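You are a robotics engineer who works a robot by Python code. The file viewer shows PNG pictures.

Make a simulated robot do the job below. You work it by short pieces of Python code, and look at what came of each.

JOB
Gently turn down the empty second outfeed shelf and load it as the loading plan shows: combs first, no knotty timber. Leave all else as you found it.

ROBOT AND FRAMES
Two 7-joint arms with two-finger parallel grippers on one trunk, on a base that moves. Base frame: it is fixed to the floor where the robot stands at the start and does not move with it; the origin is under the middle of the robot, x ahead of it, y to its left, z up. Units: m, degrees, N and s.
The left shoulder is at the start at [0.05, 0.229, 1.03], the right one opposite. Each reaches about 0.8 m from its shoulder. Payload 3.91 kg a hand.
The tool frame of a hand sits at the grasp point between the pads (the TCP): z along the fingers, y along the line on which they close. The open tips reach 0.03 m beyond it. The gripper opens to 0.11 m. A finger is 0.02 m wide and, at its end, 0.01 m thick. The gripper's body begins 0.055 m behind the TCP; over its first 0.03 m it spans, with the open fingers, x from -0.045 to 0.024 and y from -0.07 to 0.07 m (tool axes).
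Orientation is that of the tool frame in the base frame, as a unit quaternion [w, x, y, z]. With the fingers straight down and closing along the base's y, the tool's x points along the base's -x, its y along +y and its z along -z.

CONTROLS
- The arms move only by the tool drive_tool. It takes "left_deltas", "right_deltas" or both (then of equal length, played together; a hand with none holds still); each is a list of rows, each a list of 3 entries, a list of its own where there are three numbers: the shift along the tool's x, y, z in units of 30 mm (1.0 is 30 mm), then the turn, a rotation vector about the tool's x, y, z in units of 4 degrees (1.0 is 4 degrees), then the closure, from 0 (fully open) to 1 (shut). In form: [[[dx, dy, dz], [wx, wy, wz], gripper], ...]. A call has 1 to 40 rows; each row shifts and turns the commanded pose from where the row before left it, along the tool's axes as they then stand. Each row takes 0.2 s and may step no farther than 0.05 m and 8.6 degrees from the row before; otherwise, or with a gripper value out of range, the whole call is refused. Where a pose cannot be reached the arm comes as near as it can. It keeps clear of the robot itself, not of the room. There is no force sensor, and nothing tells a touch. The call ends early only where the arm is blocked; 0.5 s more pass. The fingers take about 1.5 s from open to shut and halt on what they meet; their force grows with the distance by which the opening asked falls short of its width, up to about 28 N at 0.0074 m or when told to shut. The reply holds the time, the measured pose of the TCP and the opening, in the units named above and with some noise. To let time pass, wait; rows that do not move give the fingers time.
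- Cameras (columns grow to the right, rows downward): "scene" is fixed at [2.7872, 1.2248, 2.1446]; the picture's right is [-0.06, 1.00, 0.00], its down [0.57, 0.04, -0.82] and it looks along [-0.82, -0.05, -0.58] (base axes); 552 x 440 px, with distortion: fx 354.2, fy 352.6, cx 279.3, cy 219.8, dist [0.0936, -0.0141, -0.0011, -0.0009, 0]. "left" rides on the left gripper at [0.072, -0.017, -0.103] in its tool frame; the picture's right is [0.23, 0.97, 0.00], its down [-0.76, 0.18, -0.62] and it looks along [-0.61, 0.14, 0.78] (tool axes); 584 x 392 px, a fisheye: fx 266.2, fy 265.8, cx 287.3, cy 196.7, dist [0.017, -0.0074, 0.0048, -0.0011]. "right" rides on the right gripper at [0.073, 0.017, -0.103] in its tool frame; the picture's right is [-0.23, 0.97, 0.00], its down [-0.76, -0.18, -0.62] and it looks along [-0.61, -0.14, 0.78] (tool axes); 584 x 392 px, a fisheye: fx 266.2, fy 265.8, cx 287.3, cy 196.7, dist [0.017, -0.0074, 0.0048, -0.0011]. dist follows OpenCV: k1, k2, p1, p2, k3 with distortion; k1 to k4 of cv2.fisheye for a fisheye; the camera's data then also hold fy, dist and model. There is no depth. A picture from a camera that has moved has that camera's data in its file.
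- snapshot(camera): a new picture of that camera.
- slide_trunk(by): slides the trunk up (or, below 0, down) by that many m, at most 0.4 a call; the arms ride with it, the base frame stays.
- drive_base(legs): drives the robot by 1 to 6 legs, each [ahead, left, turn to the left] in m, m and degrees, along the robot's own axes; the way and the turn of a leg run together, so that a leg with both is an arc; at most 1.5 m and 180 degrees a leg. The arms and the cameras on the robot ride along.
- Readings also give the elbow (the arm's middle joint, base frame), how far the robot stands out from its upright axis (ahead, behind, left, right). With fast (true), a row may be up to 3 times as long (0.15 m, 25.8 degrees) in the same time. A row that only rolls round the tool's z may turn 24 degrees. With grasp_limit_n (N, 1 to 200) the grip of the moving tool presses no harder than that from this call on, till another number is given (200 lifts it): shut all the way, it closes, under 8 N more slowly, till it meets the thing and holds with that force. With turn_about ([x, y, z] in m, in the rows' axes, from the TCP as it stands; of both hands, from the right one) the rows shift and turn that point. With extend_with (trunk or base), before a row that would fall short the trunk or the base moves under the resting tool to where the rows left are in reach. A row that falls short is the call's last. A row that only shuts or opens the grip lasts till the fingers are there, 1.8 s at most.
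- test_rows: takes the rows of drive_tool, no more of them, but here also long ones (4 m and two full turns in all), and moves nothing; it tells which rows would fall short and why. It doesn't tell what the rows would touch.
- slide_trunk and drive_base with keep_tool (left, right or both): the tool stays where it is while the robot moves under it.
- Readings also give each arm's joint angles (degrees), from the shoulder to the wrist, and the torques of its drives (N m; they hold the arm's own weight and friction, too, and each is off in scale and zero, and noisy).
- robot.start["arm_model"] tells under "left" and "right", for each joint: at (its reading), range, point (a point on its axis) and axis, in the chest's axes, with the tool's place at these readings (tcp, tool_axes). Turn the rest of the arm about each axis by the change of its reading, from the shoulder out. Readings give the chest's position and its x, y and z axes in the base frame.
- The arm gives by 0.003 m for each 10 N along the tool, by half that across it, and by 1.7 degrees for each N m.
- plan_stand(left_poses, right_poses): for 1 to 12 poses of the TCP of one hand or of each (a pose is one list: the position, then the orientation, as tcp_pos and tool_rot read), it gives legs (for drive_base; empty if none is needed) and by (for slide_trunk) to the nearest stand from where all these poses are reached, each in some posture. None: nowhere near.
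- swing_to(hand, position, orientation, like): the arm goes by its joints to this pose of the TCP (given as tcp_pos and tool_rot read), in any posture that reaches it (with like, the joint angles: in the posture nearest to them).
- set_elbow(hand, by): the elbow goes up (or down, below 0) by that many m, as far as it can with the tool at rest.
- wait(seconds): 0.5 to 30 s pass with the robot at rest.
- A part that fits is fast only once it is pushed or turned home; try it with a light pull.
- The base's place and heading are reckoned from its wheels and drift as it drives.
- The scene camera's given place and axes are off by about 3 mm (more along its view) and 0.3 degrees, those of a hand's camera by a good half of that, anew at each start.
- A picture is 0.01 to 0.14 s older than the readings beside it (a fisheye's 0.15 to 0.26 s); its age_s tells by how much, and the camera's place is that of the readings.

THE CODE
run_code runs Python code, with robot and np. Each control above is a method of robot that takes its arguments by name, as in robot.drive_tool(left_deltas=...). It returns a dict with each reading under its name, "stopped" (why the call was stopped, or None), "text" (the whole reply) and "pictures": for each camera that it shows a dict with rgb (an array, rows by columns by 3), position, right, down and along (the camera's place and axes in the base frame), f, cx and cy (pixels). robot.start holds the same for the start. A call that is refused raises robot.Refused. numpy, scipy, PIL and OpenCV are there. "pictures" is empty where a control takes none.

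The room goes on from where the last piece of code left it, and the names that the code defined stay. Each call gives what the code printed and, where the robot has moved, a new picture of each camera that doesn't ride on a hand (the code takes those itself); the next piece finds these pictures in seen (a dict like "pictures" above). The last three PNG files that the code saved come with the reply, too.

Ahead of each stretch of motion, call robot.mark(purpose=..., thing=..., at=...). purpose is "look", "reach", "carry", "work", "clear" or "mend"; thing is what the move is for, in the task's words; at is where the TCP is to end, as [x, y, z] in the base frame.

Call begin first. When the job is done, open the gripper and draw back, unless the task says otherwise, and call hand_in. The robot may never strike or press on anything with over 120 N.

Request:
begin()

```text
The code runs in /workdir/runs/start0.
clock: 0.0
left_tcp_pos: [0.2663, 0.1111, 1.1634]
left_tool_rot: [0.001, 0.0, 1.0, -0.001]
left_grip_width: 0.1101
left_joint angles: [140.9, 34.0, -83.4, 104.2, 142.3, -109.3, 82.5]
left_joint torques: [7.95, -1.38, 4.2, -3.57, -0.05, 0.09, 0.0]
left_elbow: [0.2185, 0.3861, 1.2387]
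right_tcp_pos: [0.4585, -0.2285, 1.1993]
right_tool_rot: [0.0, 0.0, 1.0, 0.0]
right_grip_width: 0.1098
right_joint angles: [142.8, 28.2, -113.2, 61.8, 128.9, -115.2, 32.9]
right_joint torques: [10.61, -3.57, 3.57, -2.46, 0.23, -0.1, 0.11]
right_elbow: [0.2279, -0.3584, 1.2511]
trunk travel left (down, up): [-0.25, 0.253]
robot x, y, heading: [-0.0008, -0.0025, 0.1]
stands out: [0.506, 0.295, 0.446, 0.431]
chest position: [0.0003, -0.0004, 1.0306]
chest axes: [[1.0, 0.0, 0.0], [0.0, 1.0, 0.0], [0.0, 0.0, 1.0]]
at 0 s; pictures: scene
```

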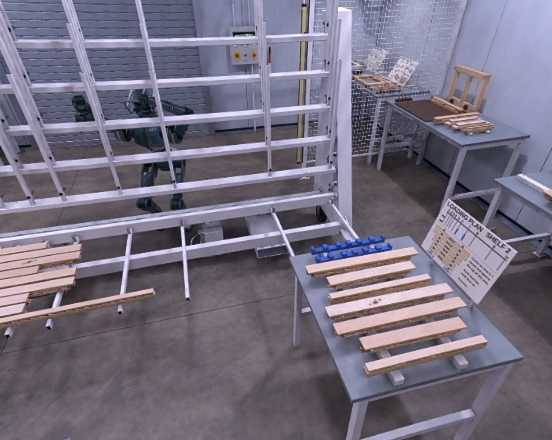

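```python
from PIL import Image
import cv2, json
print(robot.start.keys())
print(robot.start['arm_model'])
def snap(c):
    r=robot.snapshot(camera=c)
    return r['pictures'][c]
def save(p,name,s=2,box=None):
    im=p['rgb'] if isinstance(p,dict) else p
    im=np.asarray(im).astype(np.uint8)
    if box is not None: im=im[box[1]:box[3],box[0]:box[2]]
    im=cv2.resize(im,None,fx=s,fy=s,interpolation=cv2.INTER_CUBIC)
    Image.fromarray(im).save(name)
S0=snap('scene');L0=snap('left');R0=snap('right')
print({k:v for k,v in S0.items() if k!='rgb'})
print({k:v for k,v in L0.items() if k!='rgb'})
save(S0,'s.png',3);save(L0,'l.png',2);save(R0,'r.png',2)
```

```text
dict_keys(['stopped', 'text', 'clock', 'left_tcp_pos', 'left_tool_rot', 'left_grip_width', 'left_joint angles', 'left_joint torques', 'left_elbow', 'right_tcp_pos', 'right_tool_rot', 'right_grip_width', 'right_joint angles', 'right_joint torques', 'right_elbow', 'trunk travel left (down, up)', 'robot x, y, heading', 'stands out', 'chest position', 'chest axes', 'pictures', 'arm_model'])
{'left': {'at': [140.93, 33.99, -83.37, 104.16, 142.33, -109.25, 82.49], 'range': [[-66.0, 170.0], [-23.0, 147.0], [-147.0, 147.0], [2.0, 144.0], [-164.0, 164.0], [-115.0, 115.0], [-172.0, 172.0]], 'point': [[0.05, 0.1646, 0.0], [0.05, 0.229, 0.0], [0.0986, 0.281, 0.0599], [0.2172, 0.3858, 0.2096], [0.2406, 0.3029, 0.2564], [0.266, 0.1121, 0.3239], [0.266, 0.112, 0.2689]], 'axis': [[0.0, -1.0, 0.0], [-0.7764, 0.0, 0.6303], [-0.5226, -0.5591, -0.6437], [0.8119, -0.0958, -0.5759], [-0.1246, 0.9353, -0.3312], [-0.9912, -0.1324, -0.001], [-0.0012, 0.0014, 1.0]], 'slides': [False, False, False, False, False, False, False], 'tcp': [0.2662, 0.1118, 0.1339], 'tool_axes': [[-1.0, -0.0017, -0.0012], [-0.0017, 1.0, -0.0014], [0.0012, -0.0014,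 -1.0]]}, 'right': {'at': [142.81, 28.19, -113.21, 61.79, 128.87, -115.16, 32.89], 'range': [[-66.0, 170.0], [-23.0, 147.0], [-147.0, 147.0], [2.0, 144.0], [-164.0, 164.0], [-115.0, 115.0], [-172.0, 172.0]], 'point': [[0.05, -0.1646, 0.0], [0.05, -0.229, 0.0], [0.0995, -0.2729, 0.0653], [0.2267, -0.3592, 0.2198], [0.3036, -0.3281, 0.2721], [0.4585, -0.228, 0.3592], [0.4586, -0.228, 0.3042]], 'axis': [[0.0, -1.0, 0.0], [0.7966, 0.0, -0.6045], [0.5328, -0.4724, 0.7021], [-0.6197, 0.3473, 0.7038], [0.7597, 0.4906, 0.4268], [0.5423, -0.8402, 0.0004], [0.0016, 0.0006, -1.0]], 'slides': [False, False, False, False, False, False, False], 'tcp': [0.4589, -0.2279, 0.1692], 'tool_axes': [[-1.0, 0.0007, -0.0016], [0.0007, 1.0, 0.0006], [0.0016, 0.0006, -1.0]]}}
{'position': array([2.7872, 1.2248, 2.1446]), 'right': array([-0.0621,  0.9981,  0.    ]), 'down': array([ 0.575 ,  0.0358, -0.8174]), 'along': array([-0.8158, -0.0508, -0.5761]), 'f': 354.2, 'cx': 279.3, 'cy': 219.8, 'fy': 352.6, 'dist': array([ 0.0936, -0.0141, -0.0011, -0.0009,  0.    ]), 'model': 'radial', 'age_s': 0.03}
{'position': array([0.1946, 0.0937, 1.2669]), 'right': array([-0.2287,  0.9735, -0.0016]), 'down': array([0.7613, 0.1798, 0.6231]), 'along': array([ 0.6068,  0.1413, -0.7822]), 'f': 266.2, 'cx': 287.3, 'cy': 196.7, 'fy': 265.8, 'dist': array([ 0.017 , -0.0074,  0.0048, -0.0011]), 'model': 'fisheye', 'age_s': 0.161}
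at 0 s; pictures: s.png, l.png, r.png
```

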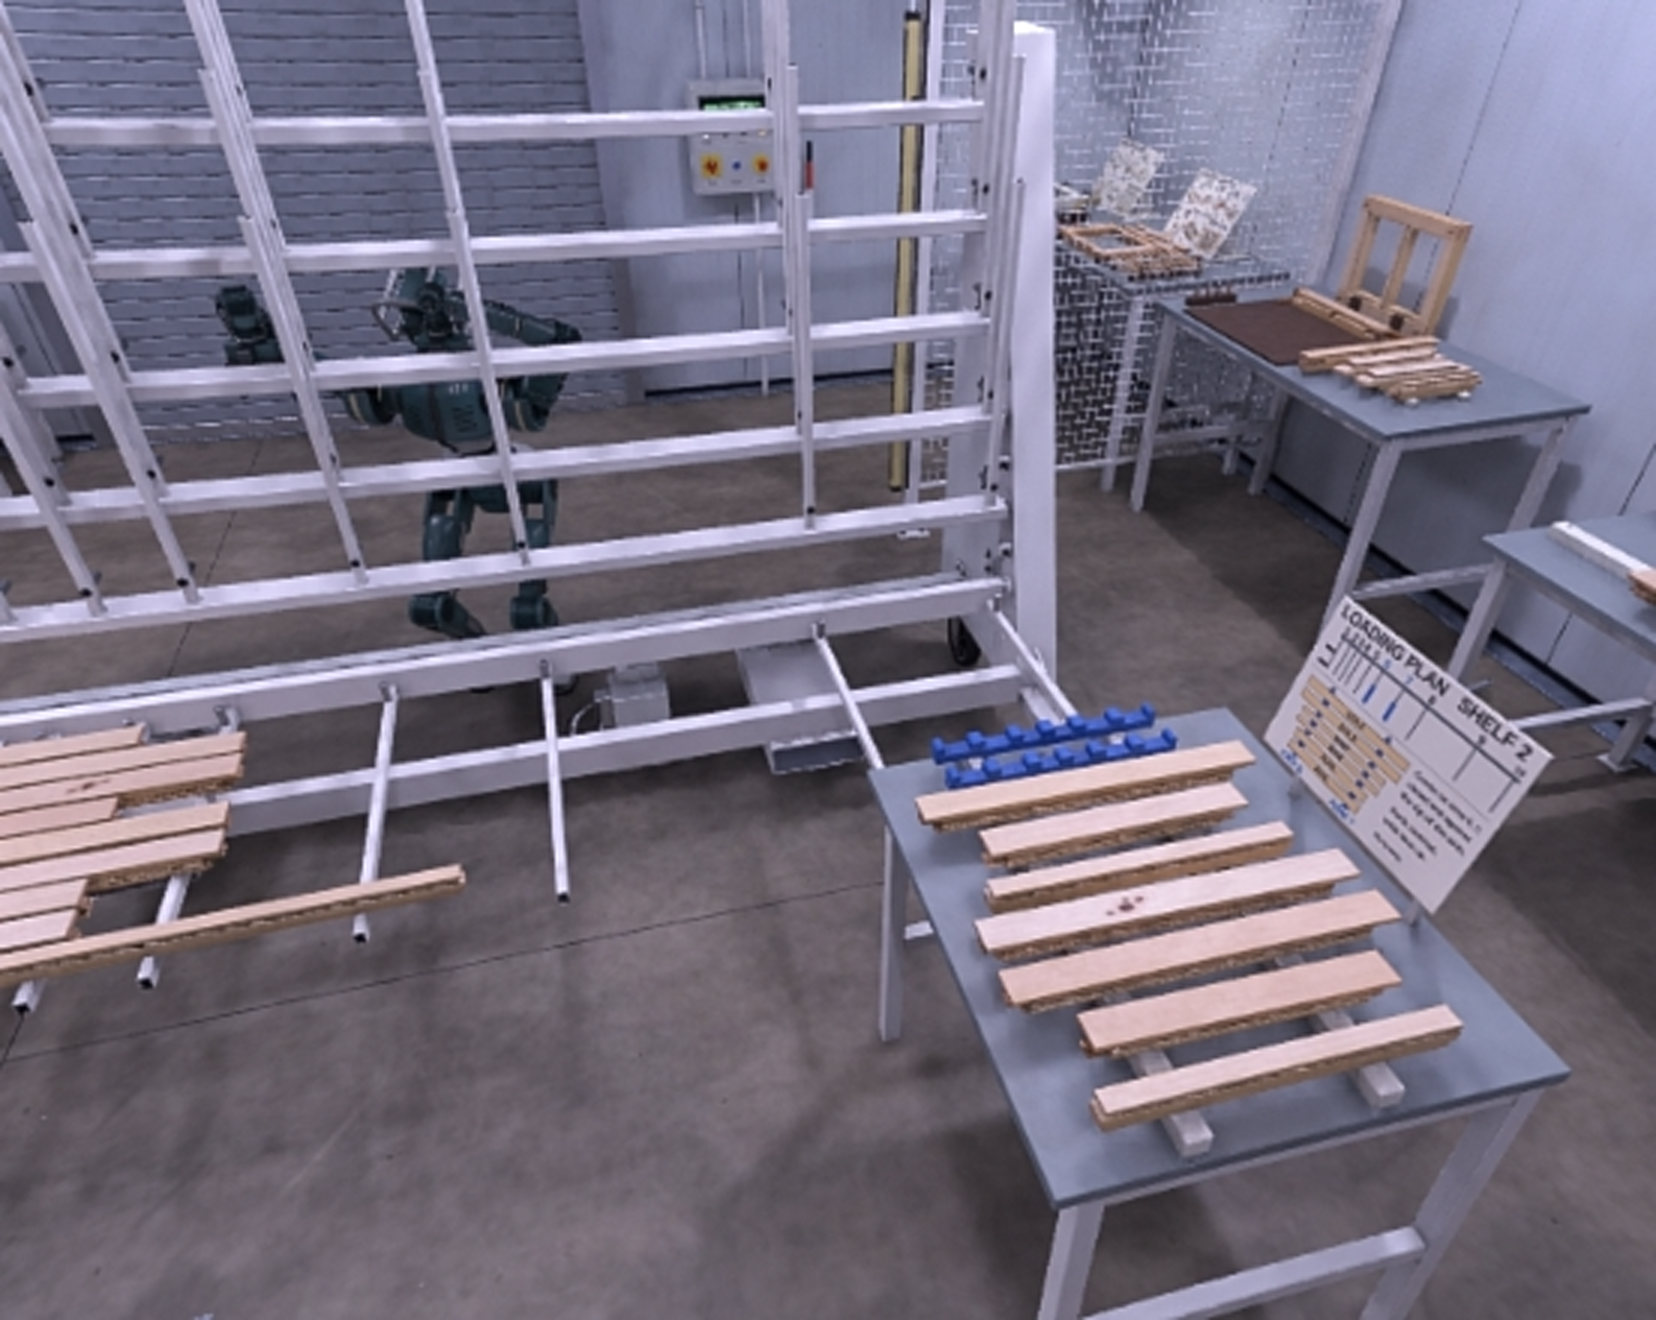

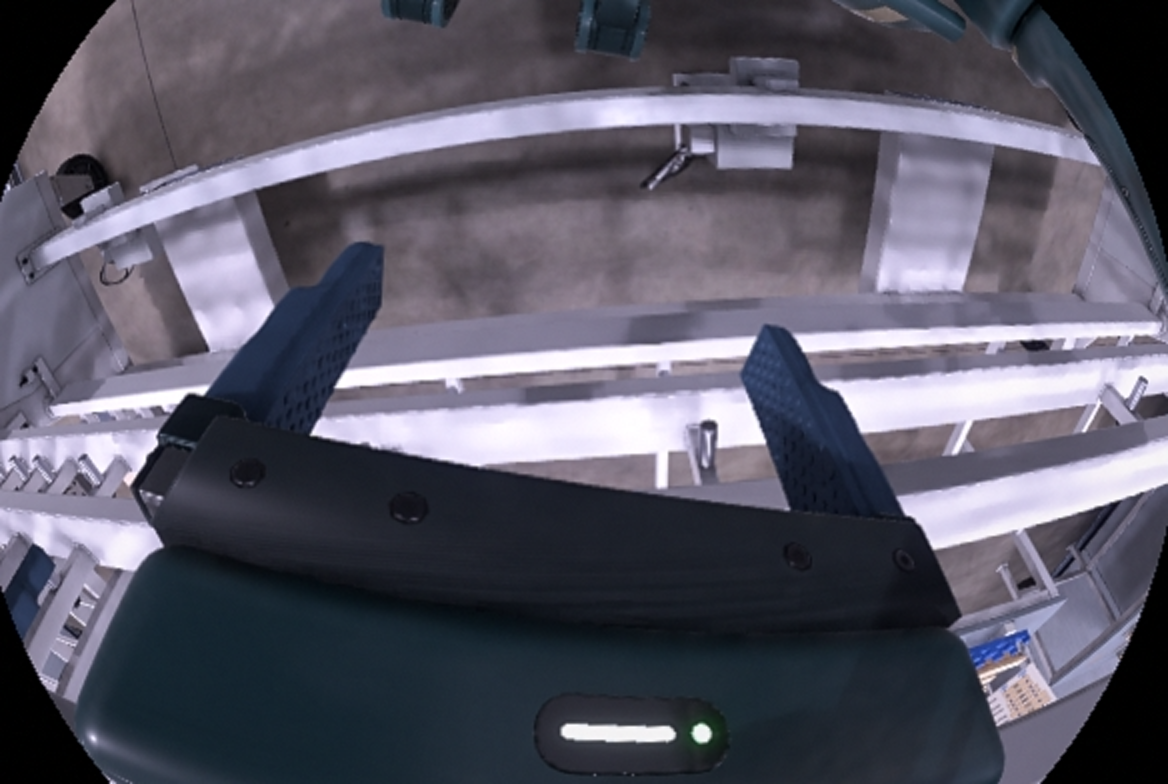

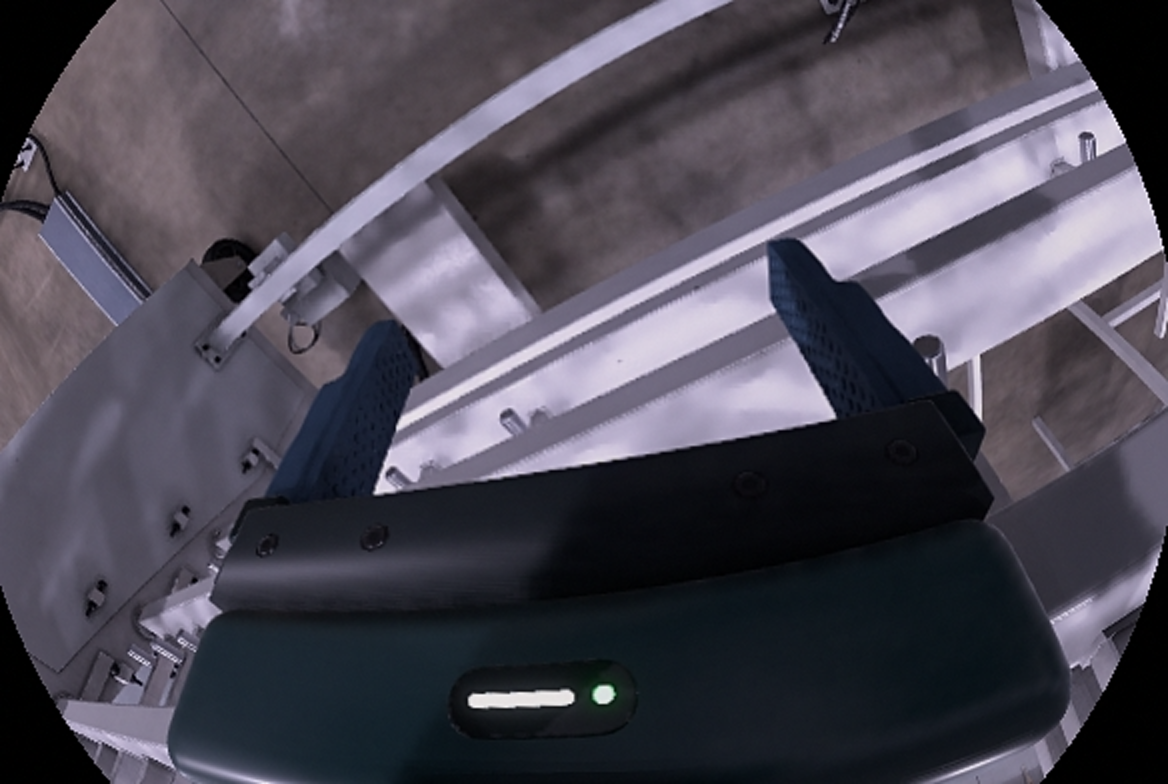

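```python
def avg(c,n=12):
    ps=[snap(c) for i in range(n)]
    p=dict(ps[-1]); p['rgb']=np.mean([q['rgb'].astype(float) for q in ps],0)
    return p
SA=avg('scene',16)
def save(p,name,s=2,box=None,gain=1.0,interp=cv2.INTER_LANCZOS4):
    im=p['rgb'] if isinstance(p,dict) else p
    im=np.asarray(im).astype(np.float32)
    if box is not None: im=im[box[1]:box[3],box[0]:box[2]]
    im=cv2.resize(im,None,fx=s,fy=s,interpolation=interp)
    Image.fromarray(np.clip(im*gain,0,255).astype(np.uint8)).save(name)
save(SA,'a.png',9,(415,190,525,310))
save(SA,'b.png',6,(280,220,530,410))
save(SA,'c.png',5,(130,0,380,270))
```

```text
at 0 s; pictures: a.png, b.png, c.png
```

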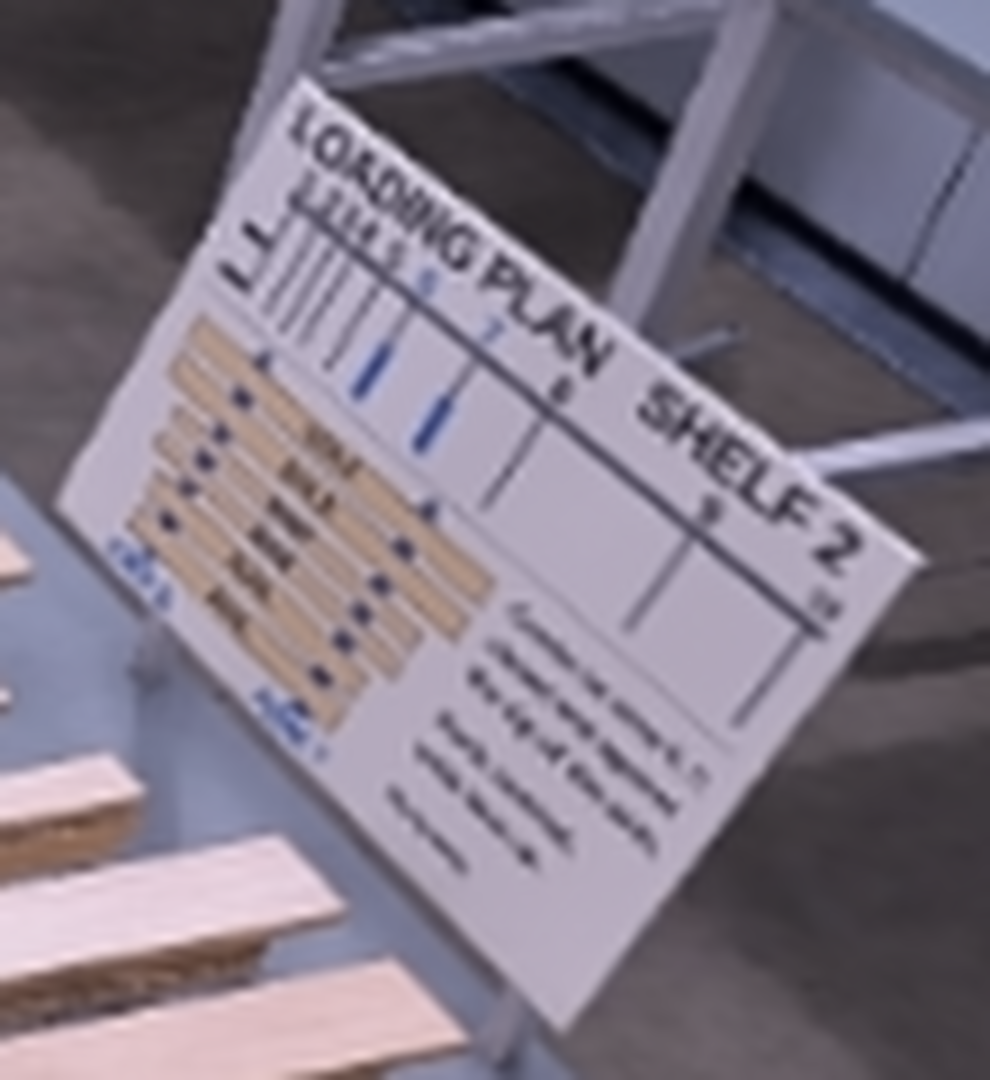

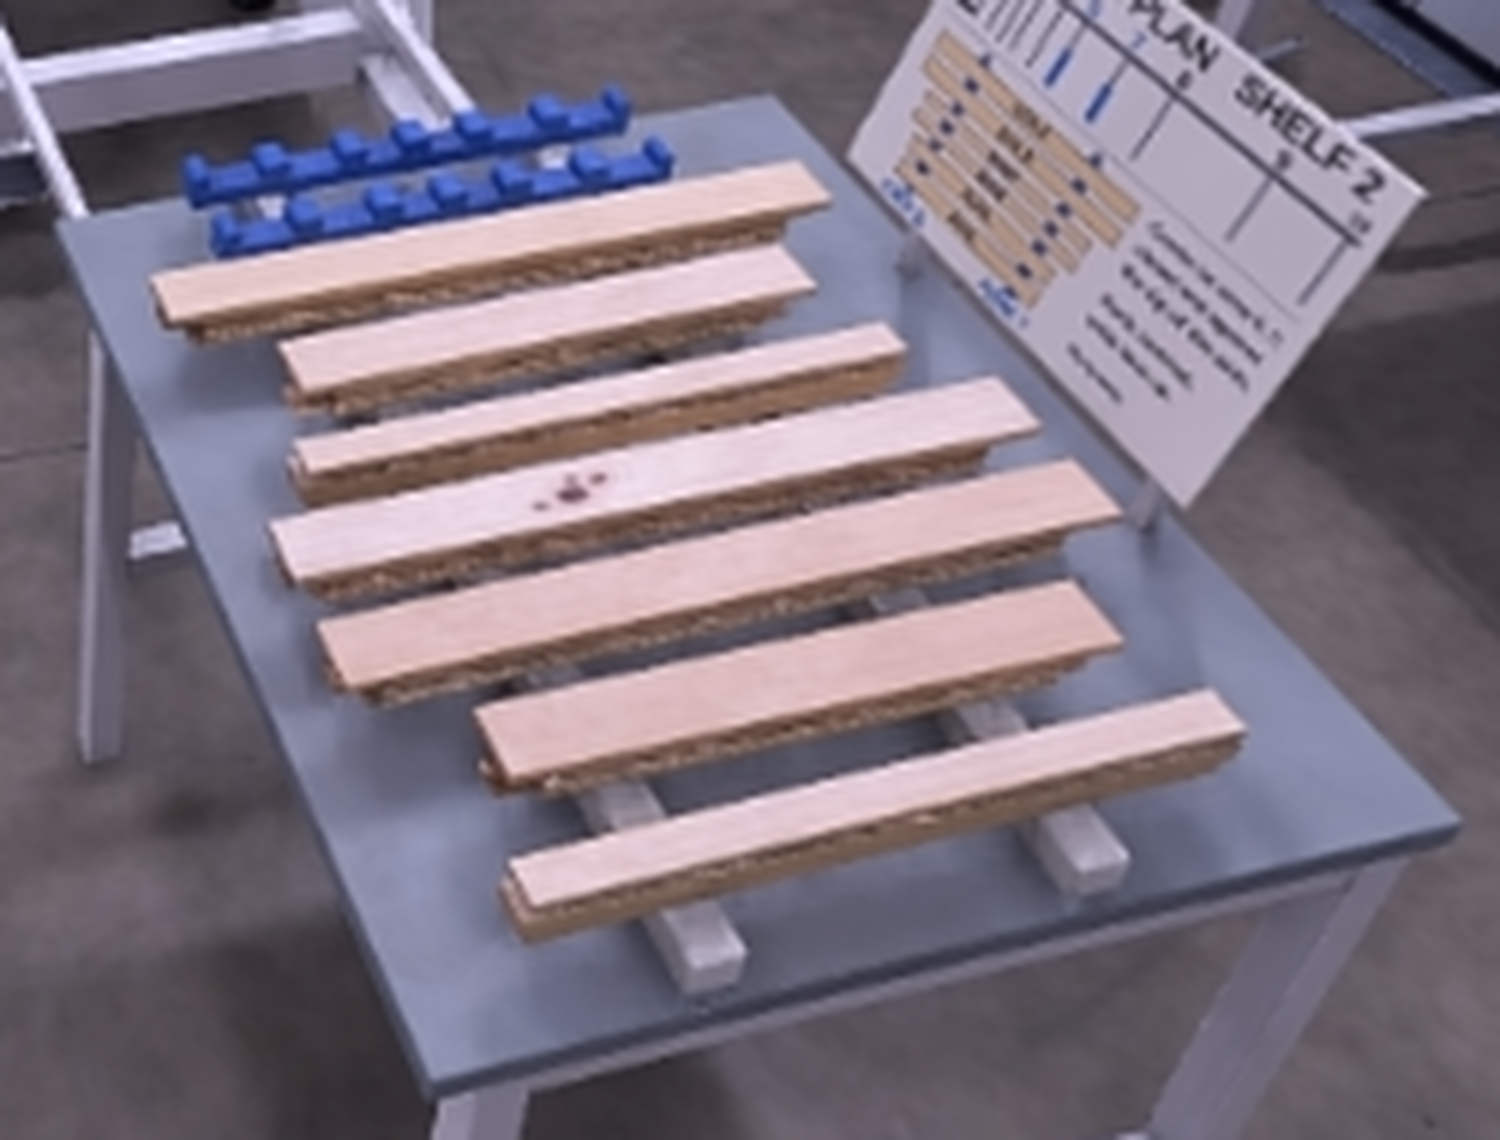

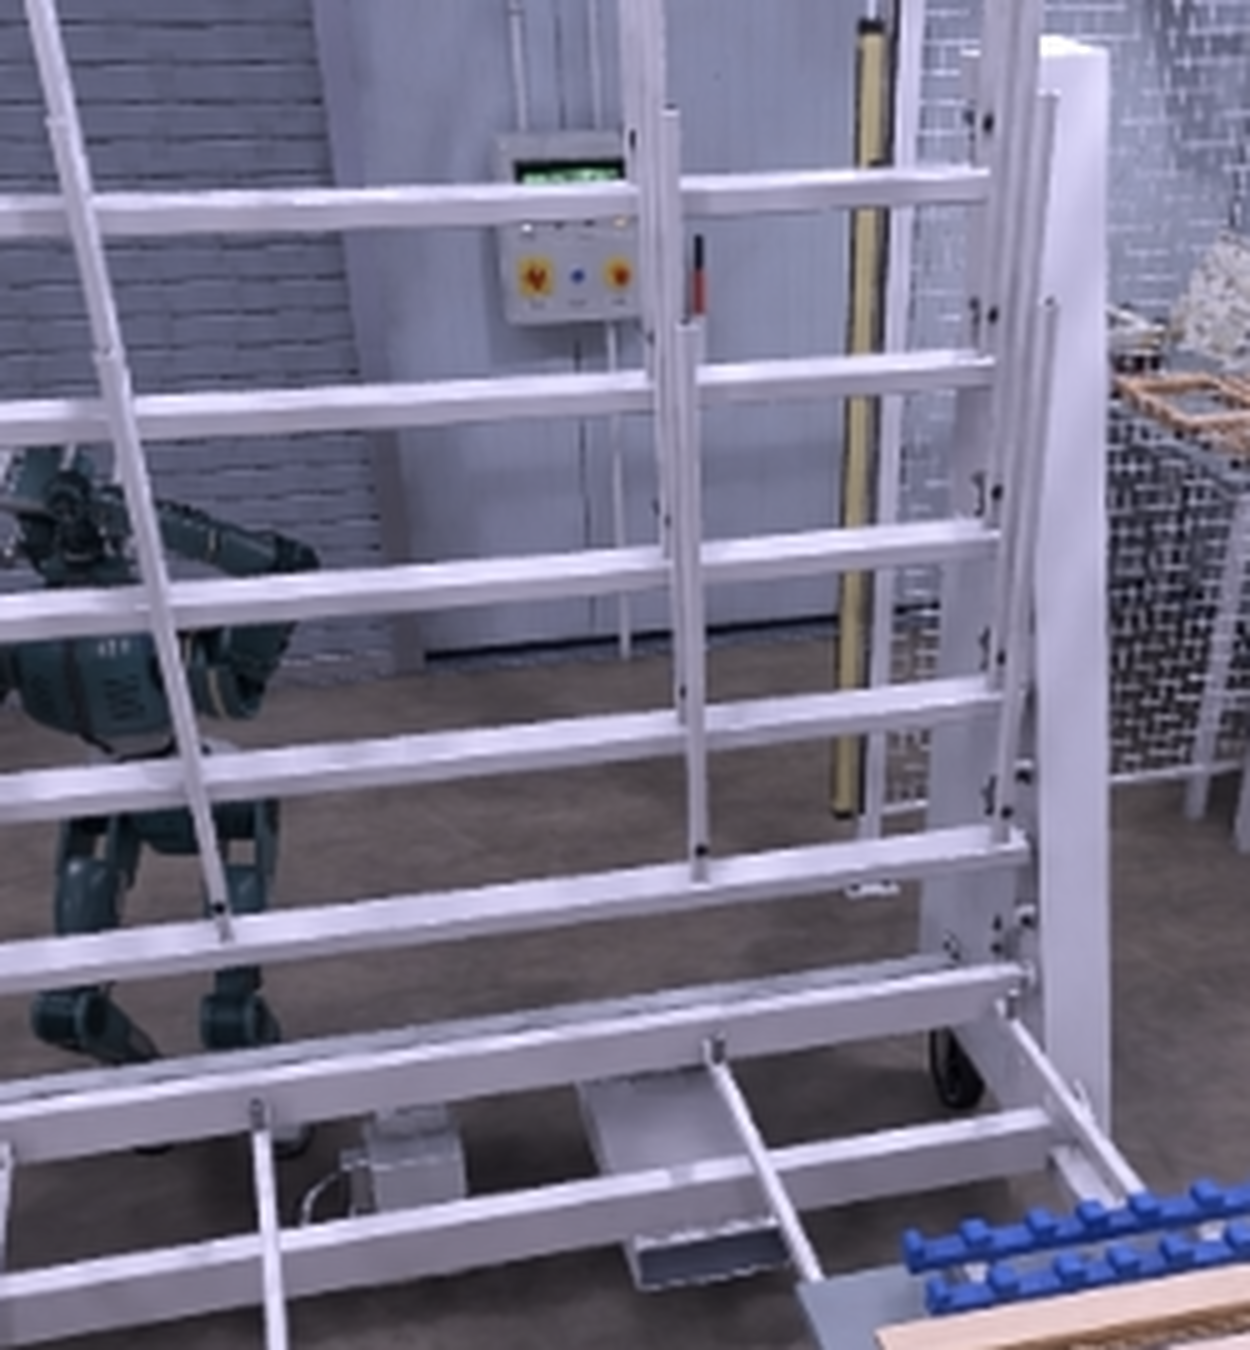

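```python
from scipy.spatial.transform import Rotation as Rot
def Kof(p): return np.array([[p['f'],0,p['cx']],[0,p['fy'],p['cy']],[0,0,1.]])
def Rof(p):
    M=np.array([p['right'],p['down'],p['along']]).T
    U,_,V=np.linalg.svd(M); return U@V
def ray(p,uv):
    uv=np.array(uv,float).reshape(-1,1,2)
    if p['model']=='fisheye':
        x=(uv[:,0,0]-p['cx'])/p['f']; y=(uv[:,0,1]-p['cy'])/p['fy']
        td=np.hypot(x,y); t=td.copy(); k=p['dist']
        for i in range(20):
            t=td/(1+k[0]*t**2+k[1]*t**4+k[2]*t**6+k[3]*t**8)
        s=np.sin(t)/np.maximum(td,1e-9)
        d=np.c_[x*s,y*s,np.cos(t)]
    else:
        n=cv2.undistortPointsIter(uv,Kof(p),np.array(p['dist']),None,None,(3,50,1e-9)).reshape(-1,2)
        d=np.c_[n,np.ones(len(n))]; d/=np.linalg.norm(d,axis=1)[:,None]
    return (d@Rof(p).T).squeeze()
def proj(p,X):
    X=np.array(X,float).reshape(-1,3); c=(X-p['position'])@Rof(p); k=p['dist']
    if p['model']=='fisheye':
        r=np.hypot(c[:,0],c[:,1]); t=np.arctan2(r,c[:,2]); td=t*(1+k[0]*t**2+k[1]*t**4+k[2]*t**6+k[3]*t**8)
        s=td/np.maximum(r,1e-9); x=c[:,0]*s;y=c[:,1]*s
    else:
        a=c[:,0]/c[:,2];b=c[:,1]/c[:,2];r2=a*a+b*b
        f=1+k[0]*r2+k[1]*r2**2+k[4]*r2**3
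        x=a*f+2*k[2]*a*b+k[3]*(r2+2*a*a); y=b*f+k[2]*(r2+2*b*b)+2*k[3]*a*b
    return np.c_[x*p['f']+p['cx'],y*p['fy']+p['cy']].squeeze()
def onz(p,uv,z):
    d=np.atleast_2d(ray(p,uv)); t=(z-p['position'][2])/d[:,2]
    return (p['position']+d*t[:,None]).squeeze()
def onplane(p,uv,P0,n):
    d=np.atleast_2d(ray(p,uv)); n=np.array(n,float); t=((np.array(P0)-p['position'])@n)/(d@n)
    return (p['position']+d*t[:,None]).squeeze()
def tri(obs):
    A=np.zeros((3,3));b=np.zeros(3)
    for p,uv in obs:
        d=ray(p,uv);M=np.eye(3)-np.outer(d,d);A+=M;b+=M@p['position']
    X=np.linalg.solve(A,b)
    return X,[np.round(proj(p,X)-uv,1) for p,uv in obs]
np.set_printoptions(precision=4,suppress=True,linewidth=160)
# table leg foot
print('leg foot',onz(SA,(296.5,346.5),0))
for z in (0.7,0.75,0.8,0.85,0.9):
    print(z,onz(SA,[(289.5,257),(408.8,235.8),(523,357),(352,400.5)],z))
print('wheel',onz(SA,(321.5,221),0))
print('far table foot',onz(SA,[(379.5,169.5),(369,163)],0))
print('light curtain foot',onz(SA,(304,178),0))
print('wall',onz(SA,[(215,131),(297,123),(30,146),(440,168),(530,252)],0))
save(SA,'a.png',6,(0,0,200,230))
save(SA,'b.png',6,(0,180,220,350))
```

```text
leg foot [1.2671 1.2495 0.    ]
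0.7 [[1.136  1.1849 0.7   ]
 [0.8724 1.9596 0.7   ]
 [1.7328 2.2405 0.7   ]
 [1.9947 1.4702 0.7   ]]
0.75 [[1.1932 1.1863 0.75  ]
 [0.9387 1.9341 0.75  ]
 [1.7693 2.2053 0.75  ]
 [2.0221 1.4617 0.75  ]]
0.8 [[1.2503 1.1877 0.8   ]
 [1.0049 1.9087 0.8   ]
 [1.8058 2.1702 0.8   ]
 [2.0496 1.4532 0.8   ]]
0.85 [[1.3075 1.1891 0.85  ]
 [1.0712 1.8833 0.85  ]
 [1.8423 2.135  0.85  ]
 [2.077  1.4447 0.85  ]]
0.9 [[1.3646 1.1905 0.9   ]
 [1.1375 1.8578 0.9   ]
 [1.8788 2.0999 0.9   ]
 [2.1044 1.4362 0.9   ]]
wheel [-0.2552  1.4772  0.    ]
far table foot [[-1.4705  2.2682  0.    ]
 [-1.6565  2.1601  0.    ]]
light curtain foot [-1.1859  1.2895  0.    ]
wall [[-2.6739 -0.1525  0.    ]
 [-3.1315  1.1583  0.    ]
 [-1.8317 -2.5691  0.    ]
 [-1.5451  3.042   0.    ]
 [ 0.1166  3.3164  0.    ]]
at 0 s; pictures: a.png, b.png
```

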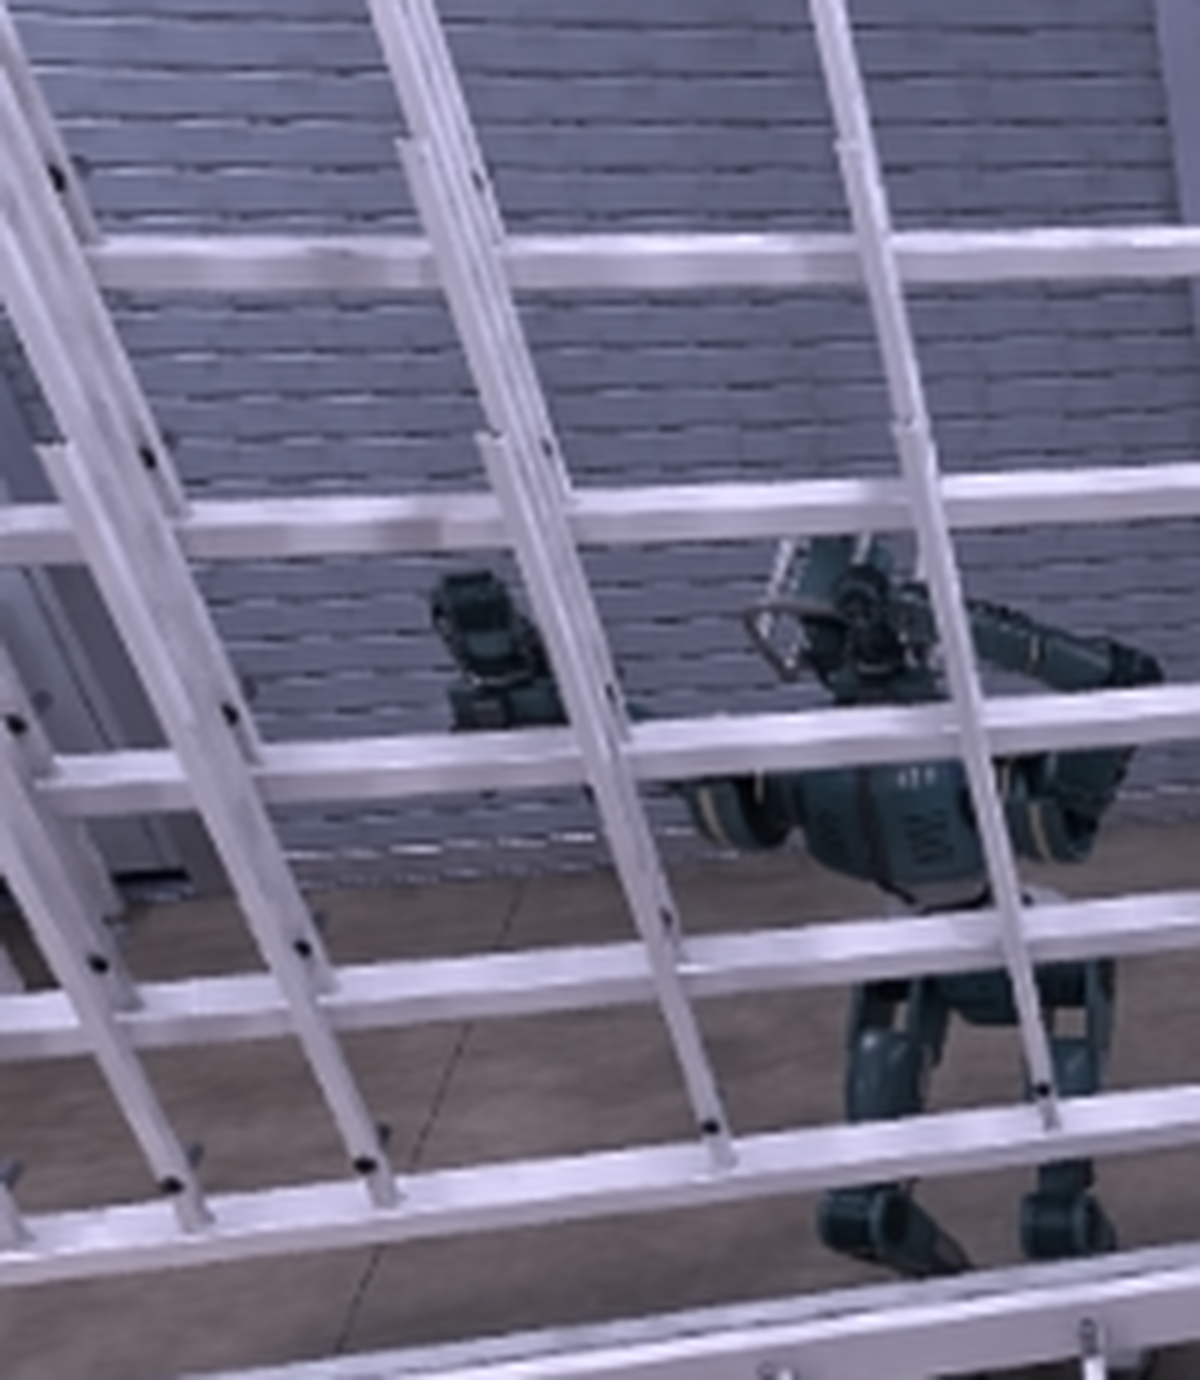

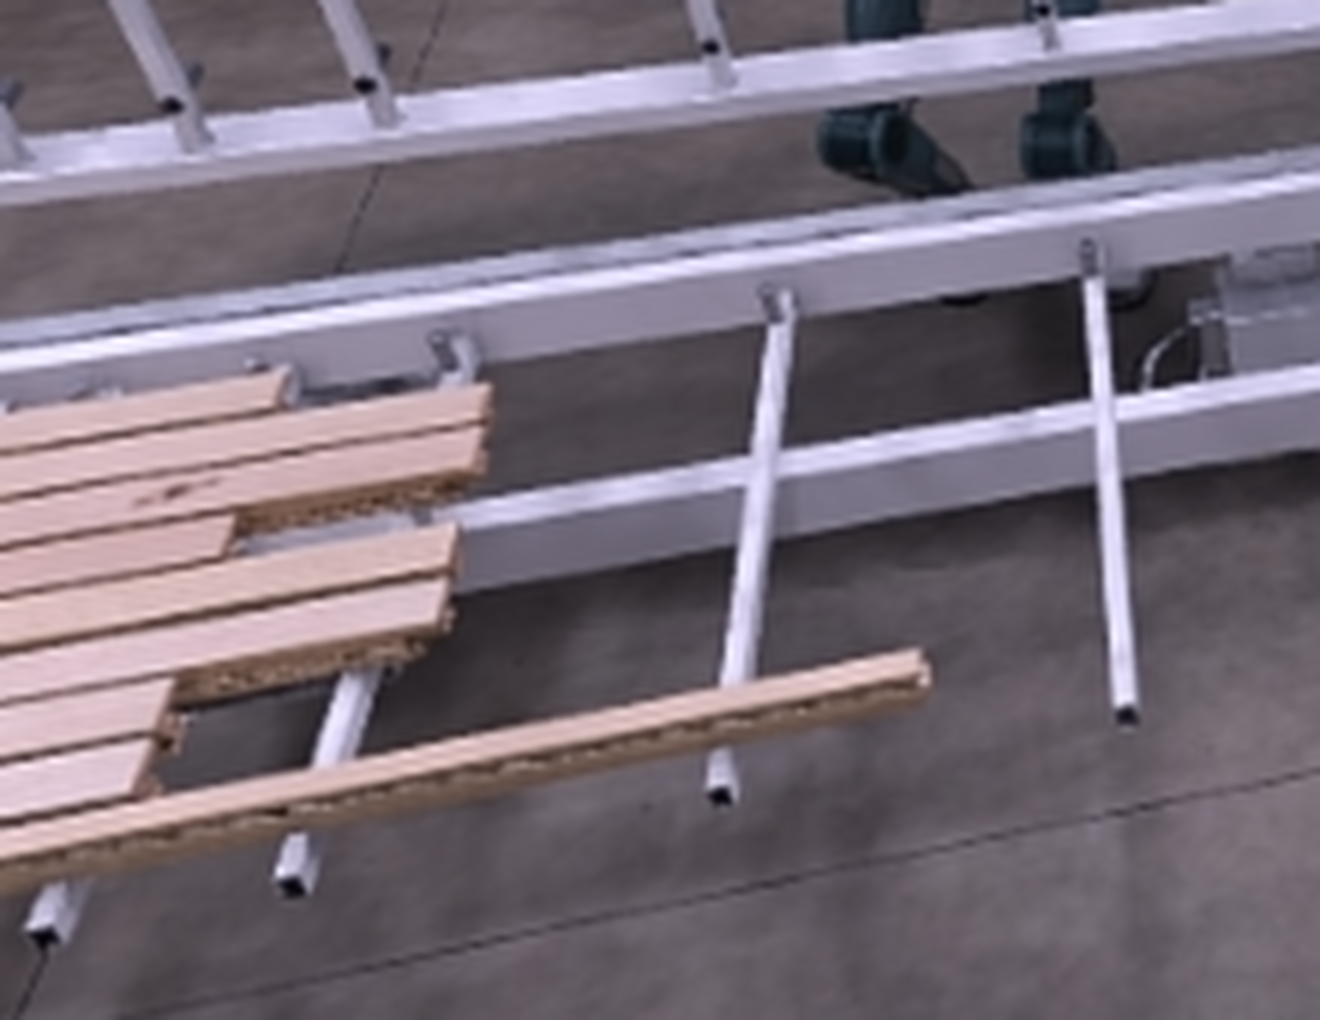

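```python
LA=avg('left',8);RA=avg('right',8)
def virt(p,look,up=(0,0,1),f=400,W=1000,H=800):
    z=np.array(look,float);z/=np.linalg.norm(z);x=np.cross(z,up);x/=np.linalg.norm(x);y=np.cross(z,x)
    u,v=np.meshgrid(np.arange(W),np.arange(H))
    d=((u-W/2)/f)[...,None]*x+((v-H/2)/f)[...,None]*y+z
    uv=proj(p,p['position']+d.reshape(-1,3)).reshape(H,W,2).astype(np.float32)
    im=cv2.remap(np.asarray(p['rgb']).astype(np.float32),uv[...,0],uv[...,1],cv2.INTER_CUBIC)
    return dict(rgb=im,position=p['position'],right=x,down=y,along=z,f=f,fy=f,cx=W/2,cy=H/2,dist=np.zeros(5),model='radial')
th=np.radians(18.4); n_=np.array([np.cos(th),np.sin(th),0]);u_=np.array([-np.sin(th),np.cos(th),0])
VL=virt(LA,n_*0.3+[0,0,-1],up=n_,f=330,W=1400,H=900);VR=virt(RA,n_*0.3+[0,0,-1],up=n_,f=330,W=1400,H=900)
save(VL,'a.png',1);save(VR,'b.png',1)
```

```text
at 0 s; pictures: a.png, b.png
```

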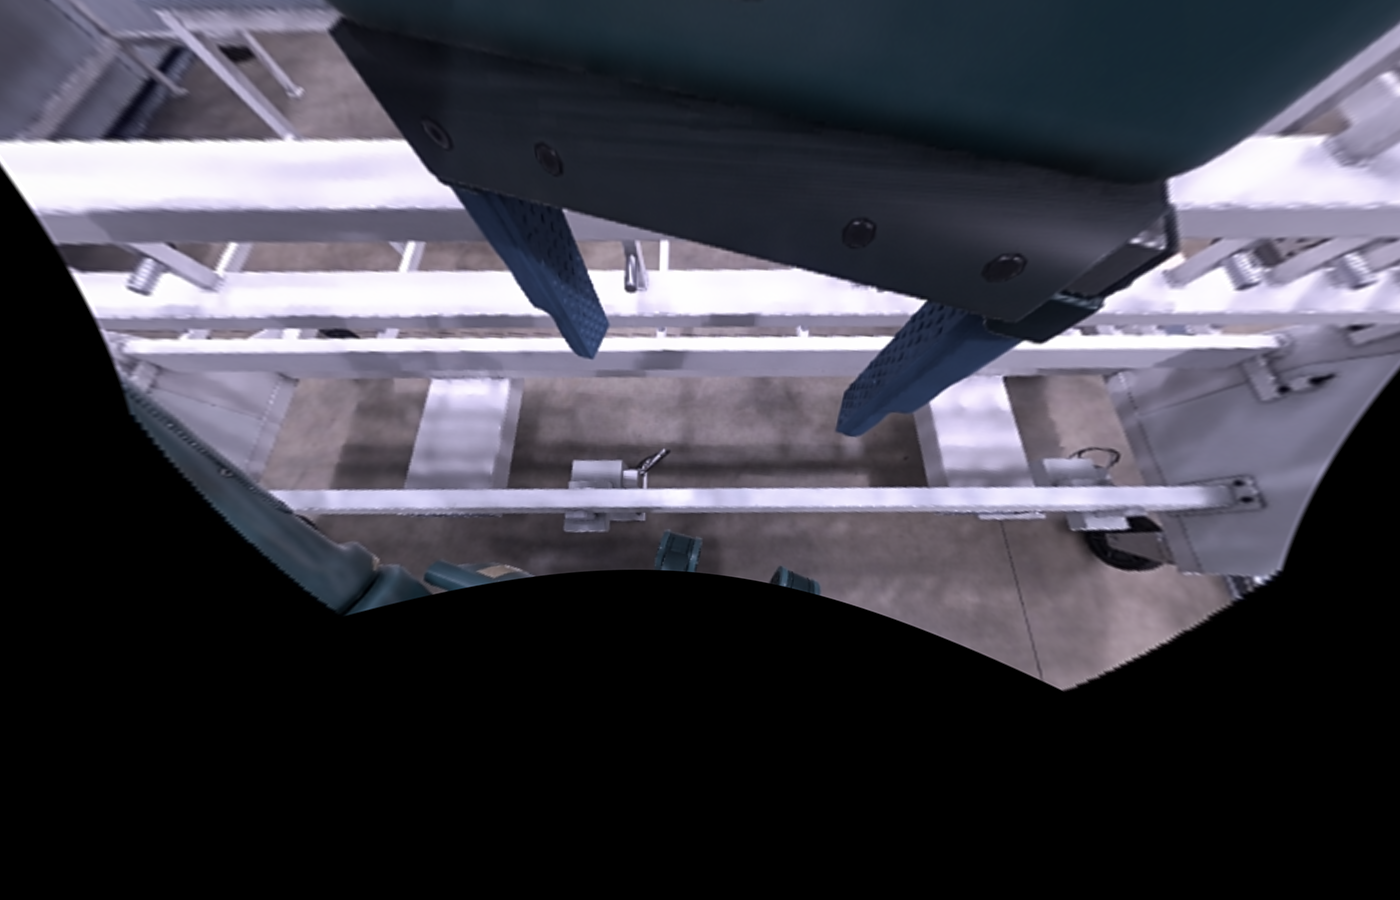

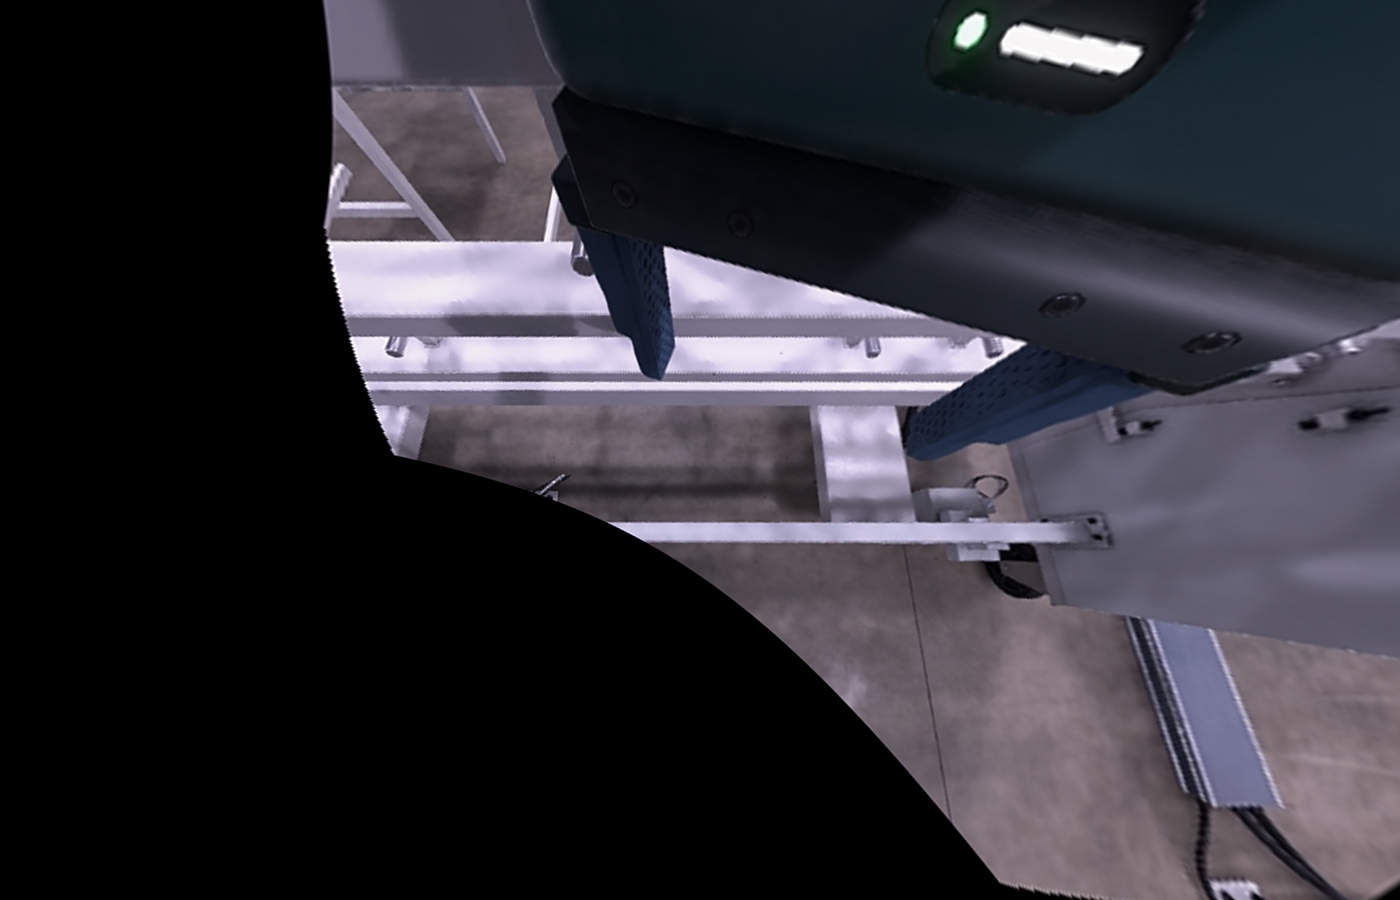

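```python
def virt(p,look,up=(0,0,1),f=400,W=1000,H=800,cx=None,cy=None):
    cx=W/2 if cx is None else cx; cy=H/2 if cy is None else cy
    z=np.array(look,float);z/=np.linalg.norm(z);x=np.cross(z,up);x/=np.linalg.norm(x);y=np.cross(z,x)
    u,v=np.meshgrid(np.arange(W),np.arange(H))
    d=((u-cx)/f)[...,None]*x+((v-cy)/f)[...,None]*y+z
    uv=proj(p,p['position']+d.reshape(-1,3)).reshape(H,W,2).astype(np.float32)
    c=d@Rof(p); bad=(c[...,2]/np.linalg.norm(c,axis=2))<(0.6 if p['model']!='fisheye' else 0.2)
    uv[bad]=-10
    im=cv2.remap(np.asarray(p['rgb']).astype(np.float32),uv[...,0],uv[...,1],cv2.INTER_LANCZOS4)
    return dict(rgb=im,position=p['position'],right=x,down=y,along=z,f=f,fy=f,cx=cx,cy=cy,dist=np.zeros(5),model='radial')
VS=virt(SA,-n_,f=1100,W=1600,H=1400,cx=750,cy=0)
save(VS,'a.png',1)
Rk=np.array([n_,u_,[0,0,1]])
def toR(X): return np.array(X)@Rk.T
def toB(X): return np.array(X,float)@Rk
print(toR(SA['position']),toR(LA['position']),toR(RA['position']))
```

```text
[3.0313 0.2824 2.1446] [0.2142 0.0275 1.2669] [ 0.2992 -0.3222  1.3034]
at 0 s; pictures: a.png
```

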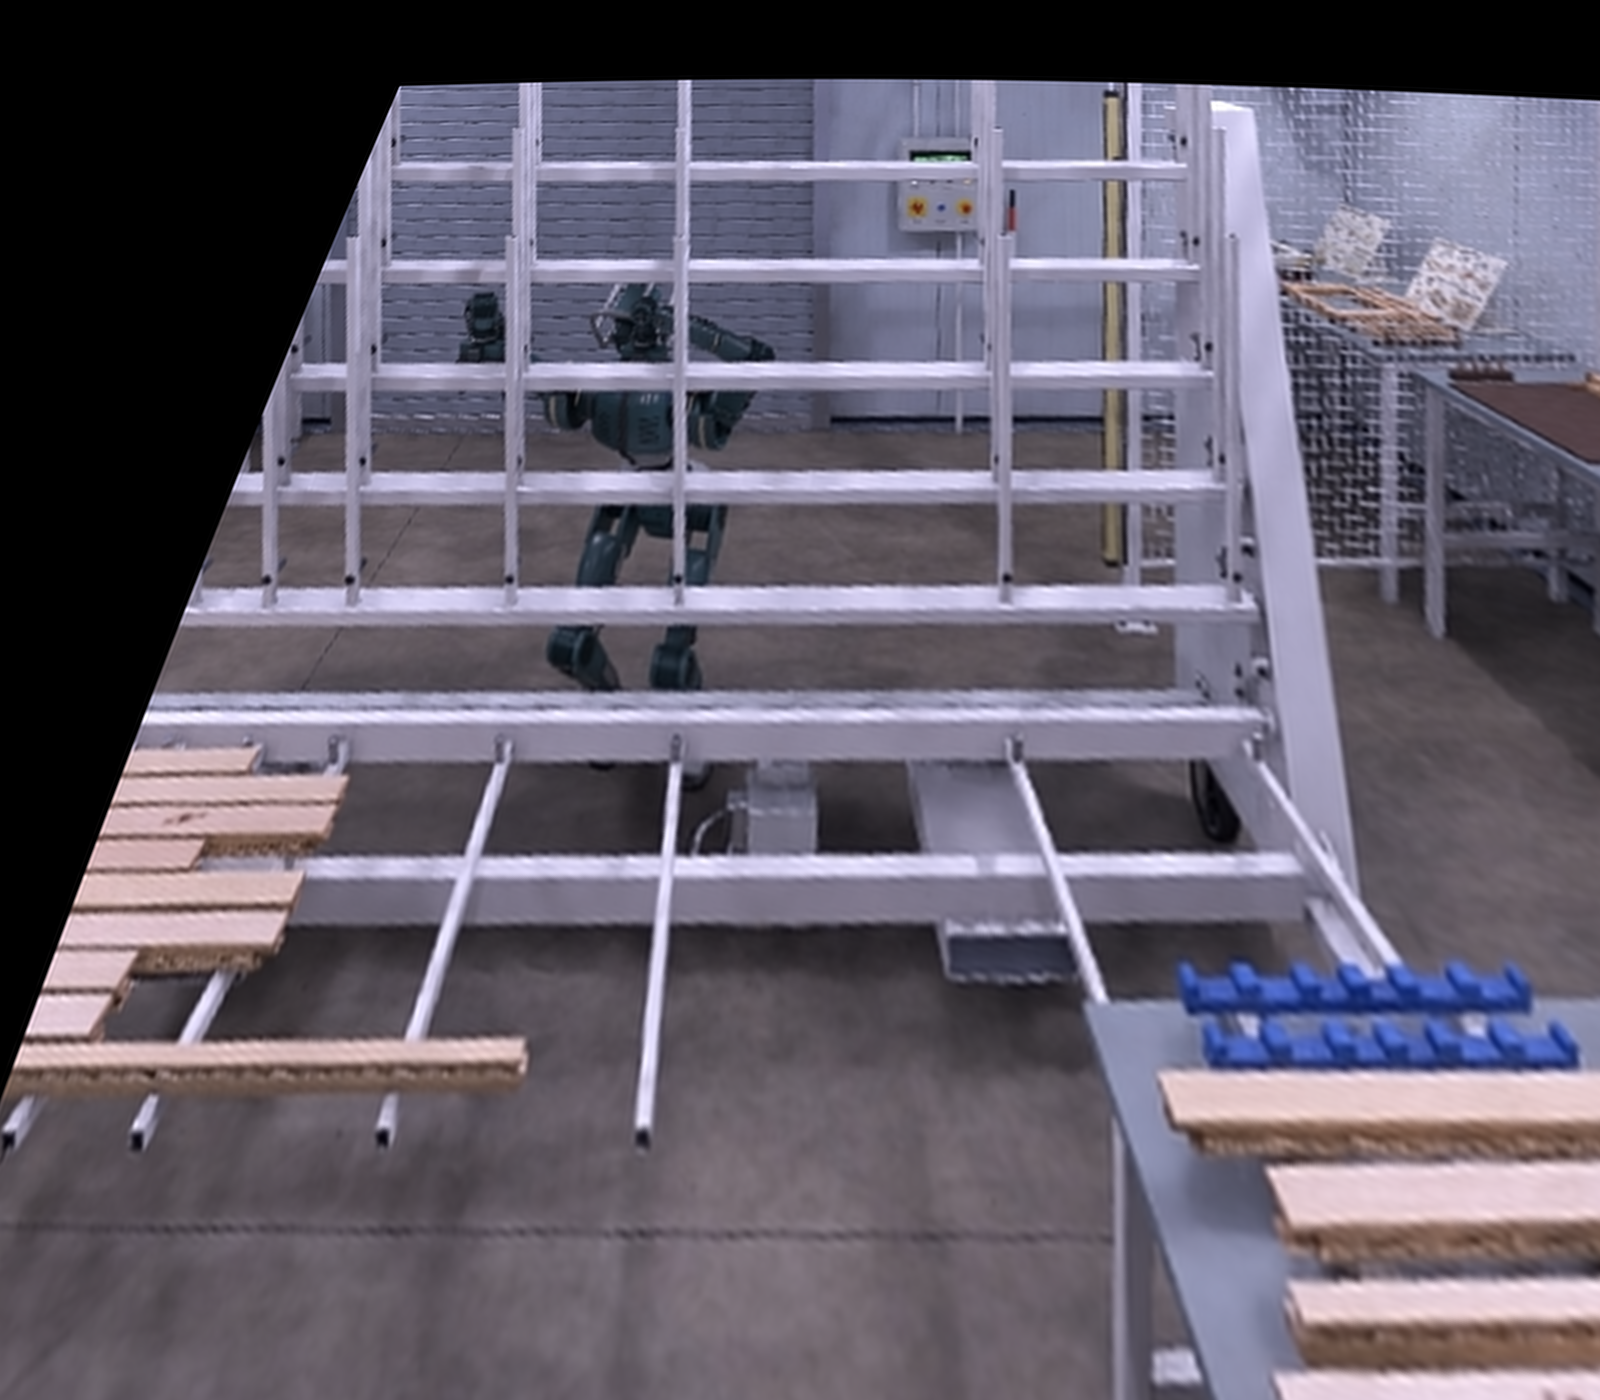

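```python
def ortho(p,z,a0,a1,b0,b1,res=0.005,grid=0.5,gain=1.0):
    # picture: up = +a, left = +b
    A=np.arange(a1,a0,-res);B=np.arange(b1,b0,-res)
    BB,AA=np.meshgrid(B,A)
    X=toB(np.c_[AA.ravel(),BB.ravel(),np.full(AA.size,z)])
    uv=proj(p,X).reshape(len(A),len(B),2).astype(np.float32)
    c=(X-p['position'])@Rof(p); bad=((c[:,2]/np.linalg.norm(c,axis=1))<(0.6 if p['model']!='fisheye' else 0.2)).reshape(len(A),len(B))
    uv[bad]=-10
    im=cv2.remap(np.asarray(p['rgb']).astype(np.float32),uv[...,0],uv[...,1],cv2.INTER_LANCZOS4)
    im=np.ascontiguousarray(np.clip(im*gain,0,255).astype(np.uint8))
    if grid:
        ov=im.copy()
        for a in np.arange(np.ceil(a0/grid)*grid,a1,grid):
            v=int(round((a1-a)/res));cv2.line(ov,(0,v),(len(B),v),(0,255,0),1);cv2.putText(im,'%.2f'%a,(2,v-2),0,0.45,(255,255,0),1);cv2.putText(ov,'%.2f'%a,(2,v-2),0,0.45,(255,255,0),1)
        for b in np.arange(np.ceil(b0/grid)*grid,b1,grid):
            u=int(round((b1-b)/res));cv2.line(ov,(u,0),(u,len(A)),(0,255,0),1);cv2.putText(im,'%.2f'%b,(u+2,12),0,0.45,(255,255,0),1);cv2.putText(ov,'%.2f'%b,(u+2,12),0,0.45,(255,255,0),1)
        im=cv2.addWeighted(im,0.7,ov,0.3,0)
    return im
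Image.fromarray(ortho(SA,0,-3,3,-3,4,0.005)).save('a.png')
Image.fromarray(ortho(RA,0,-2,2,-3.5,1.5,0.005,gain=1.3)).save('b.png')
Image.fromarray(ortho(LA,0,-2,3,-3,3,0.005,gain=1.3)).save('c.png')
```

```text
at 0 s; pictures: a.png, b.png, c.png
```

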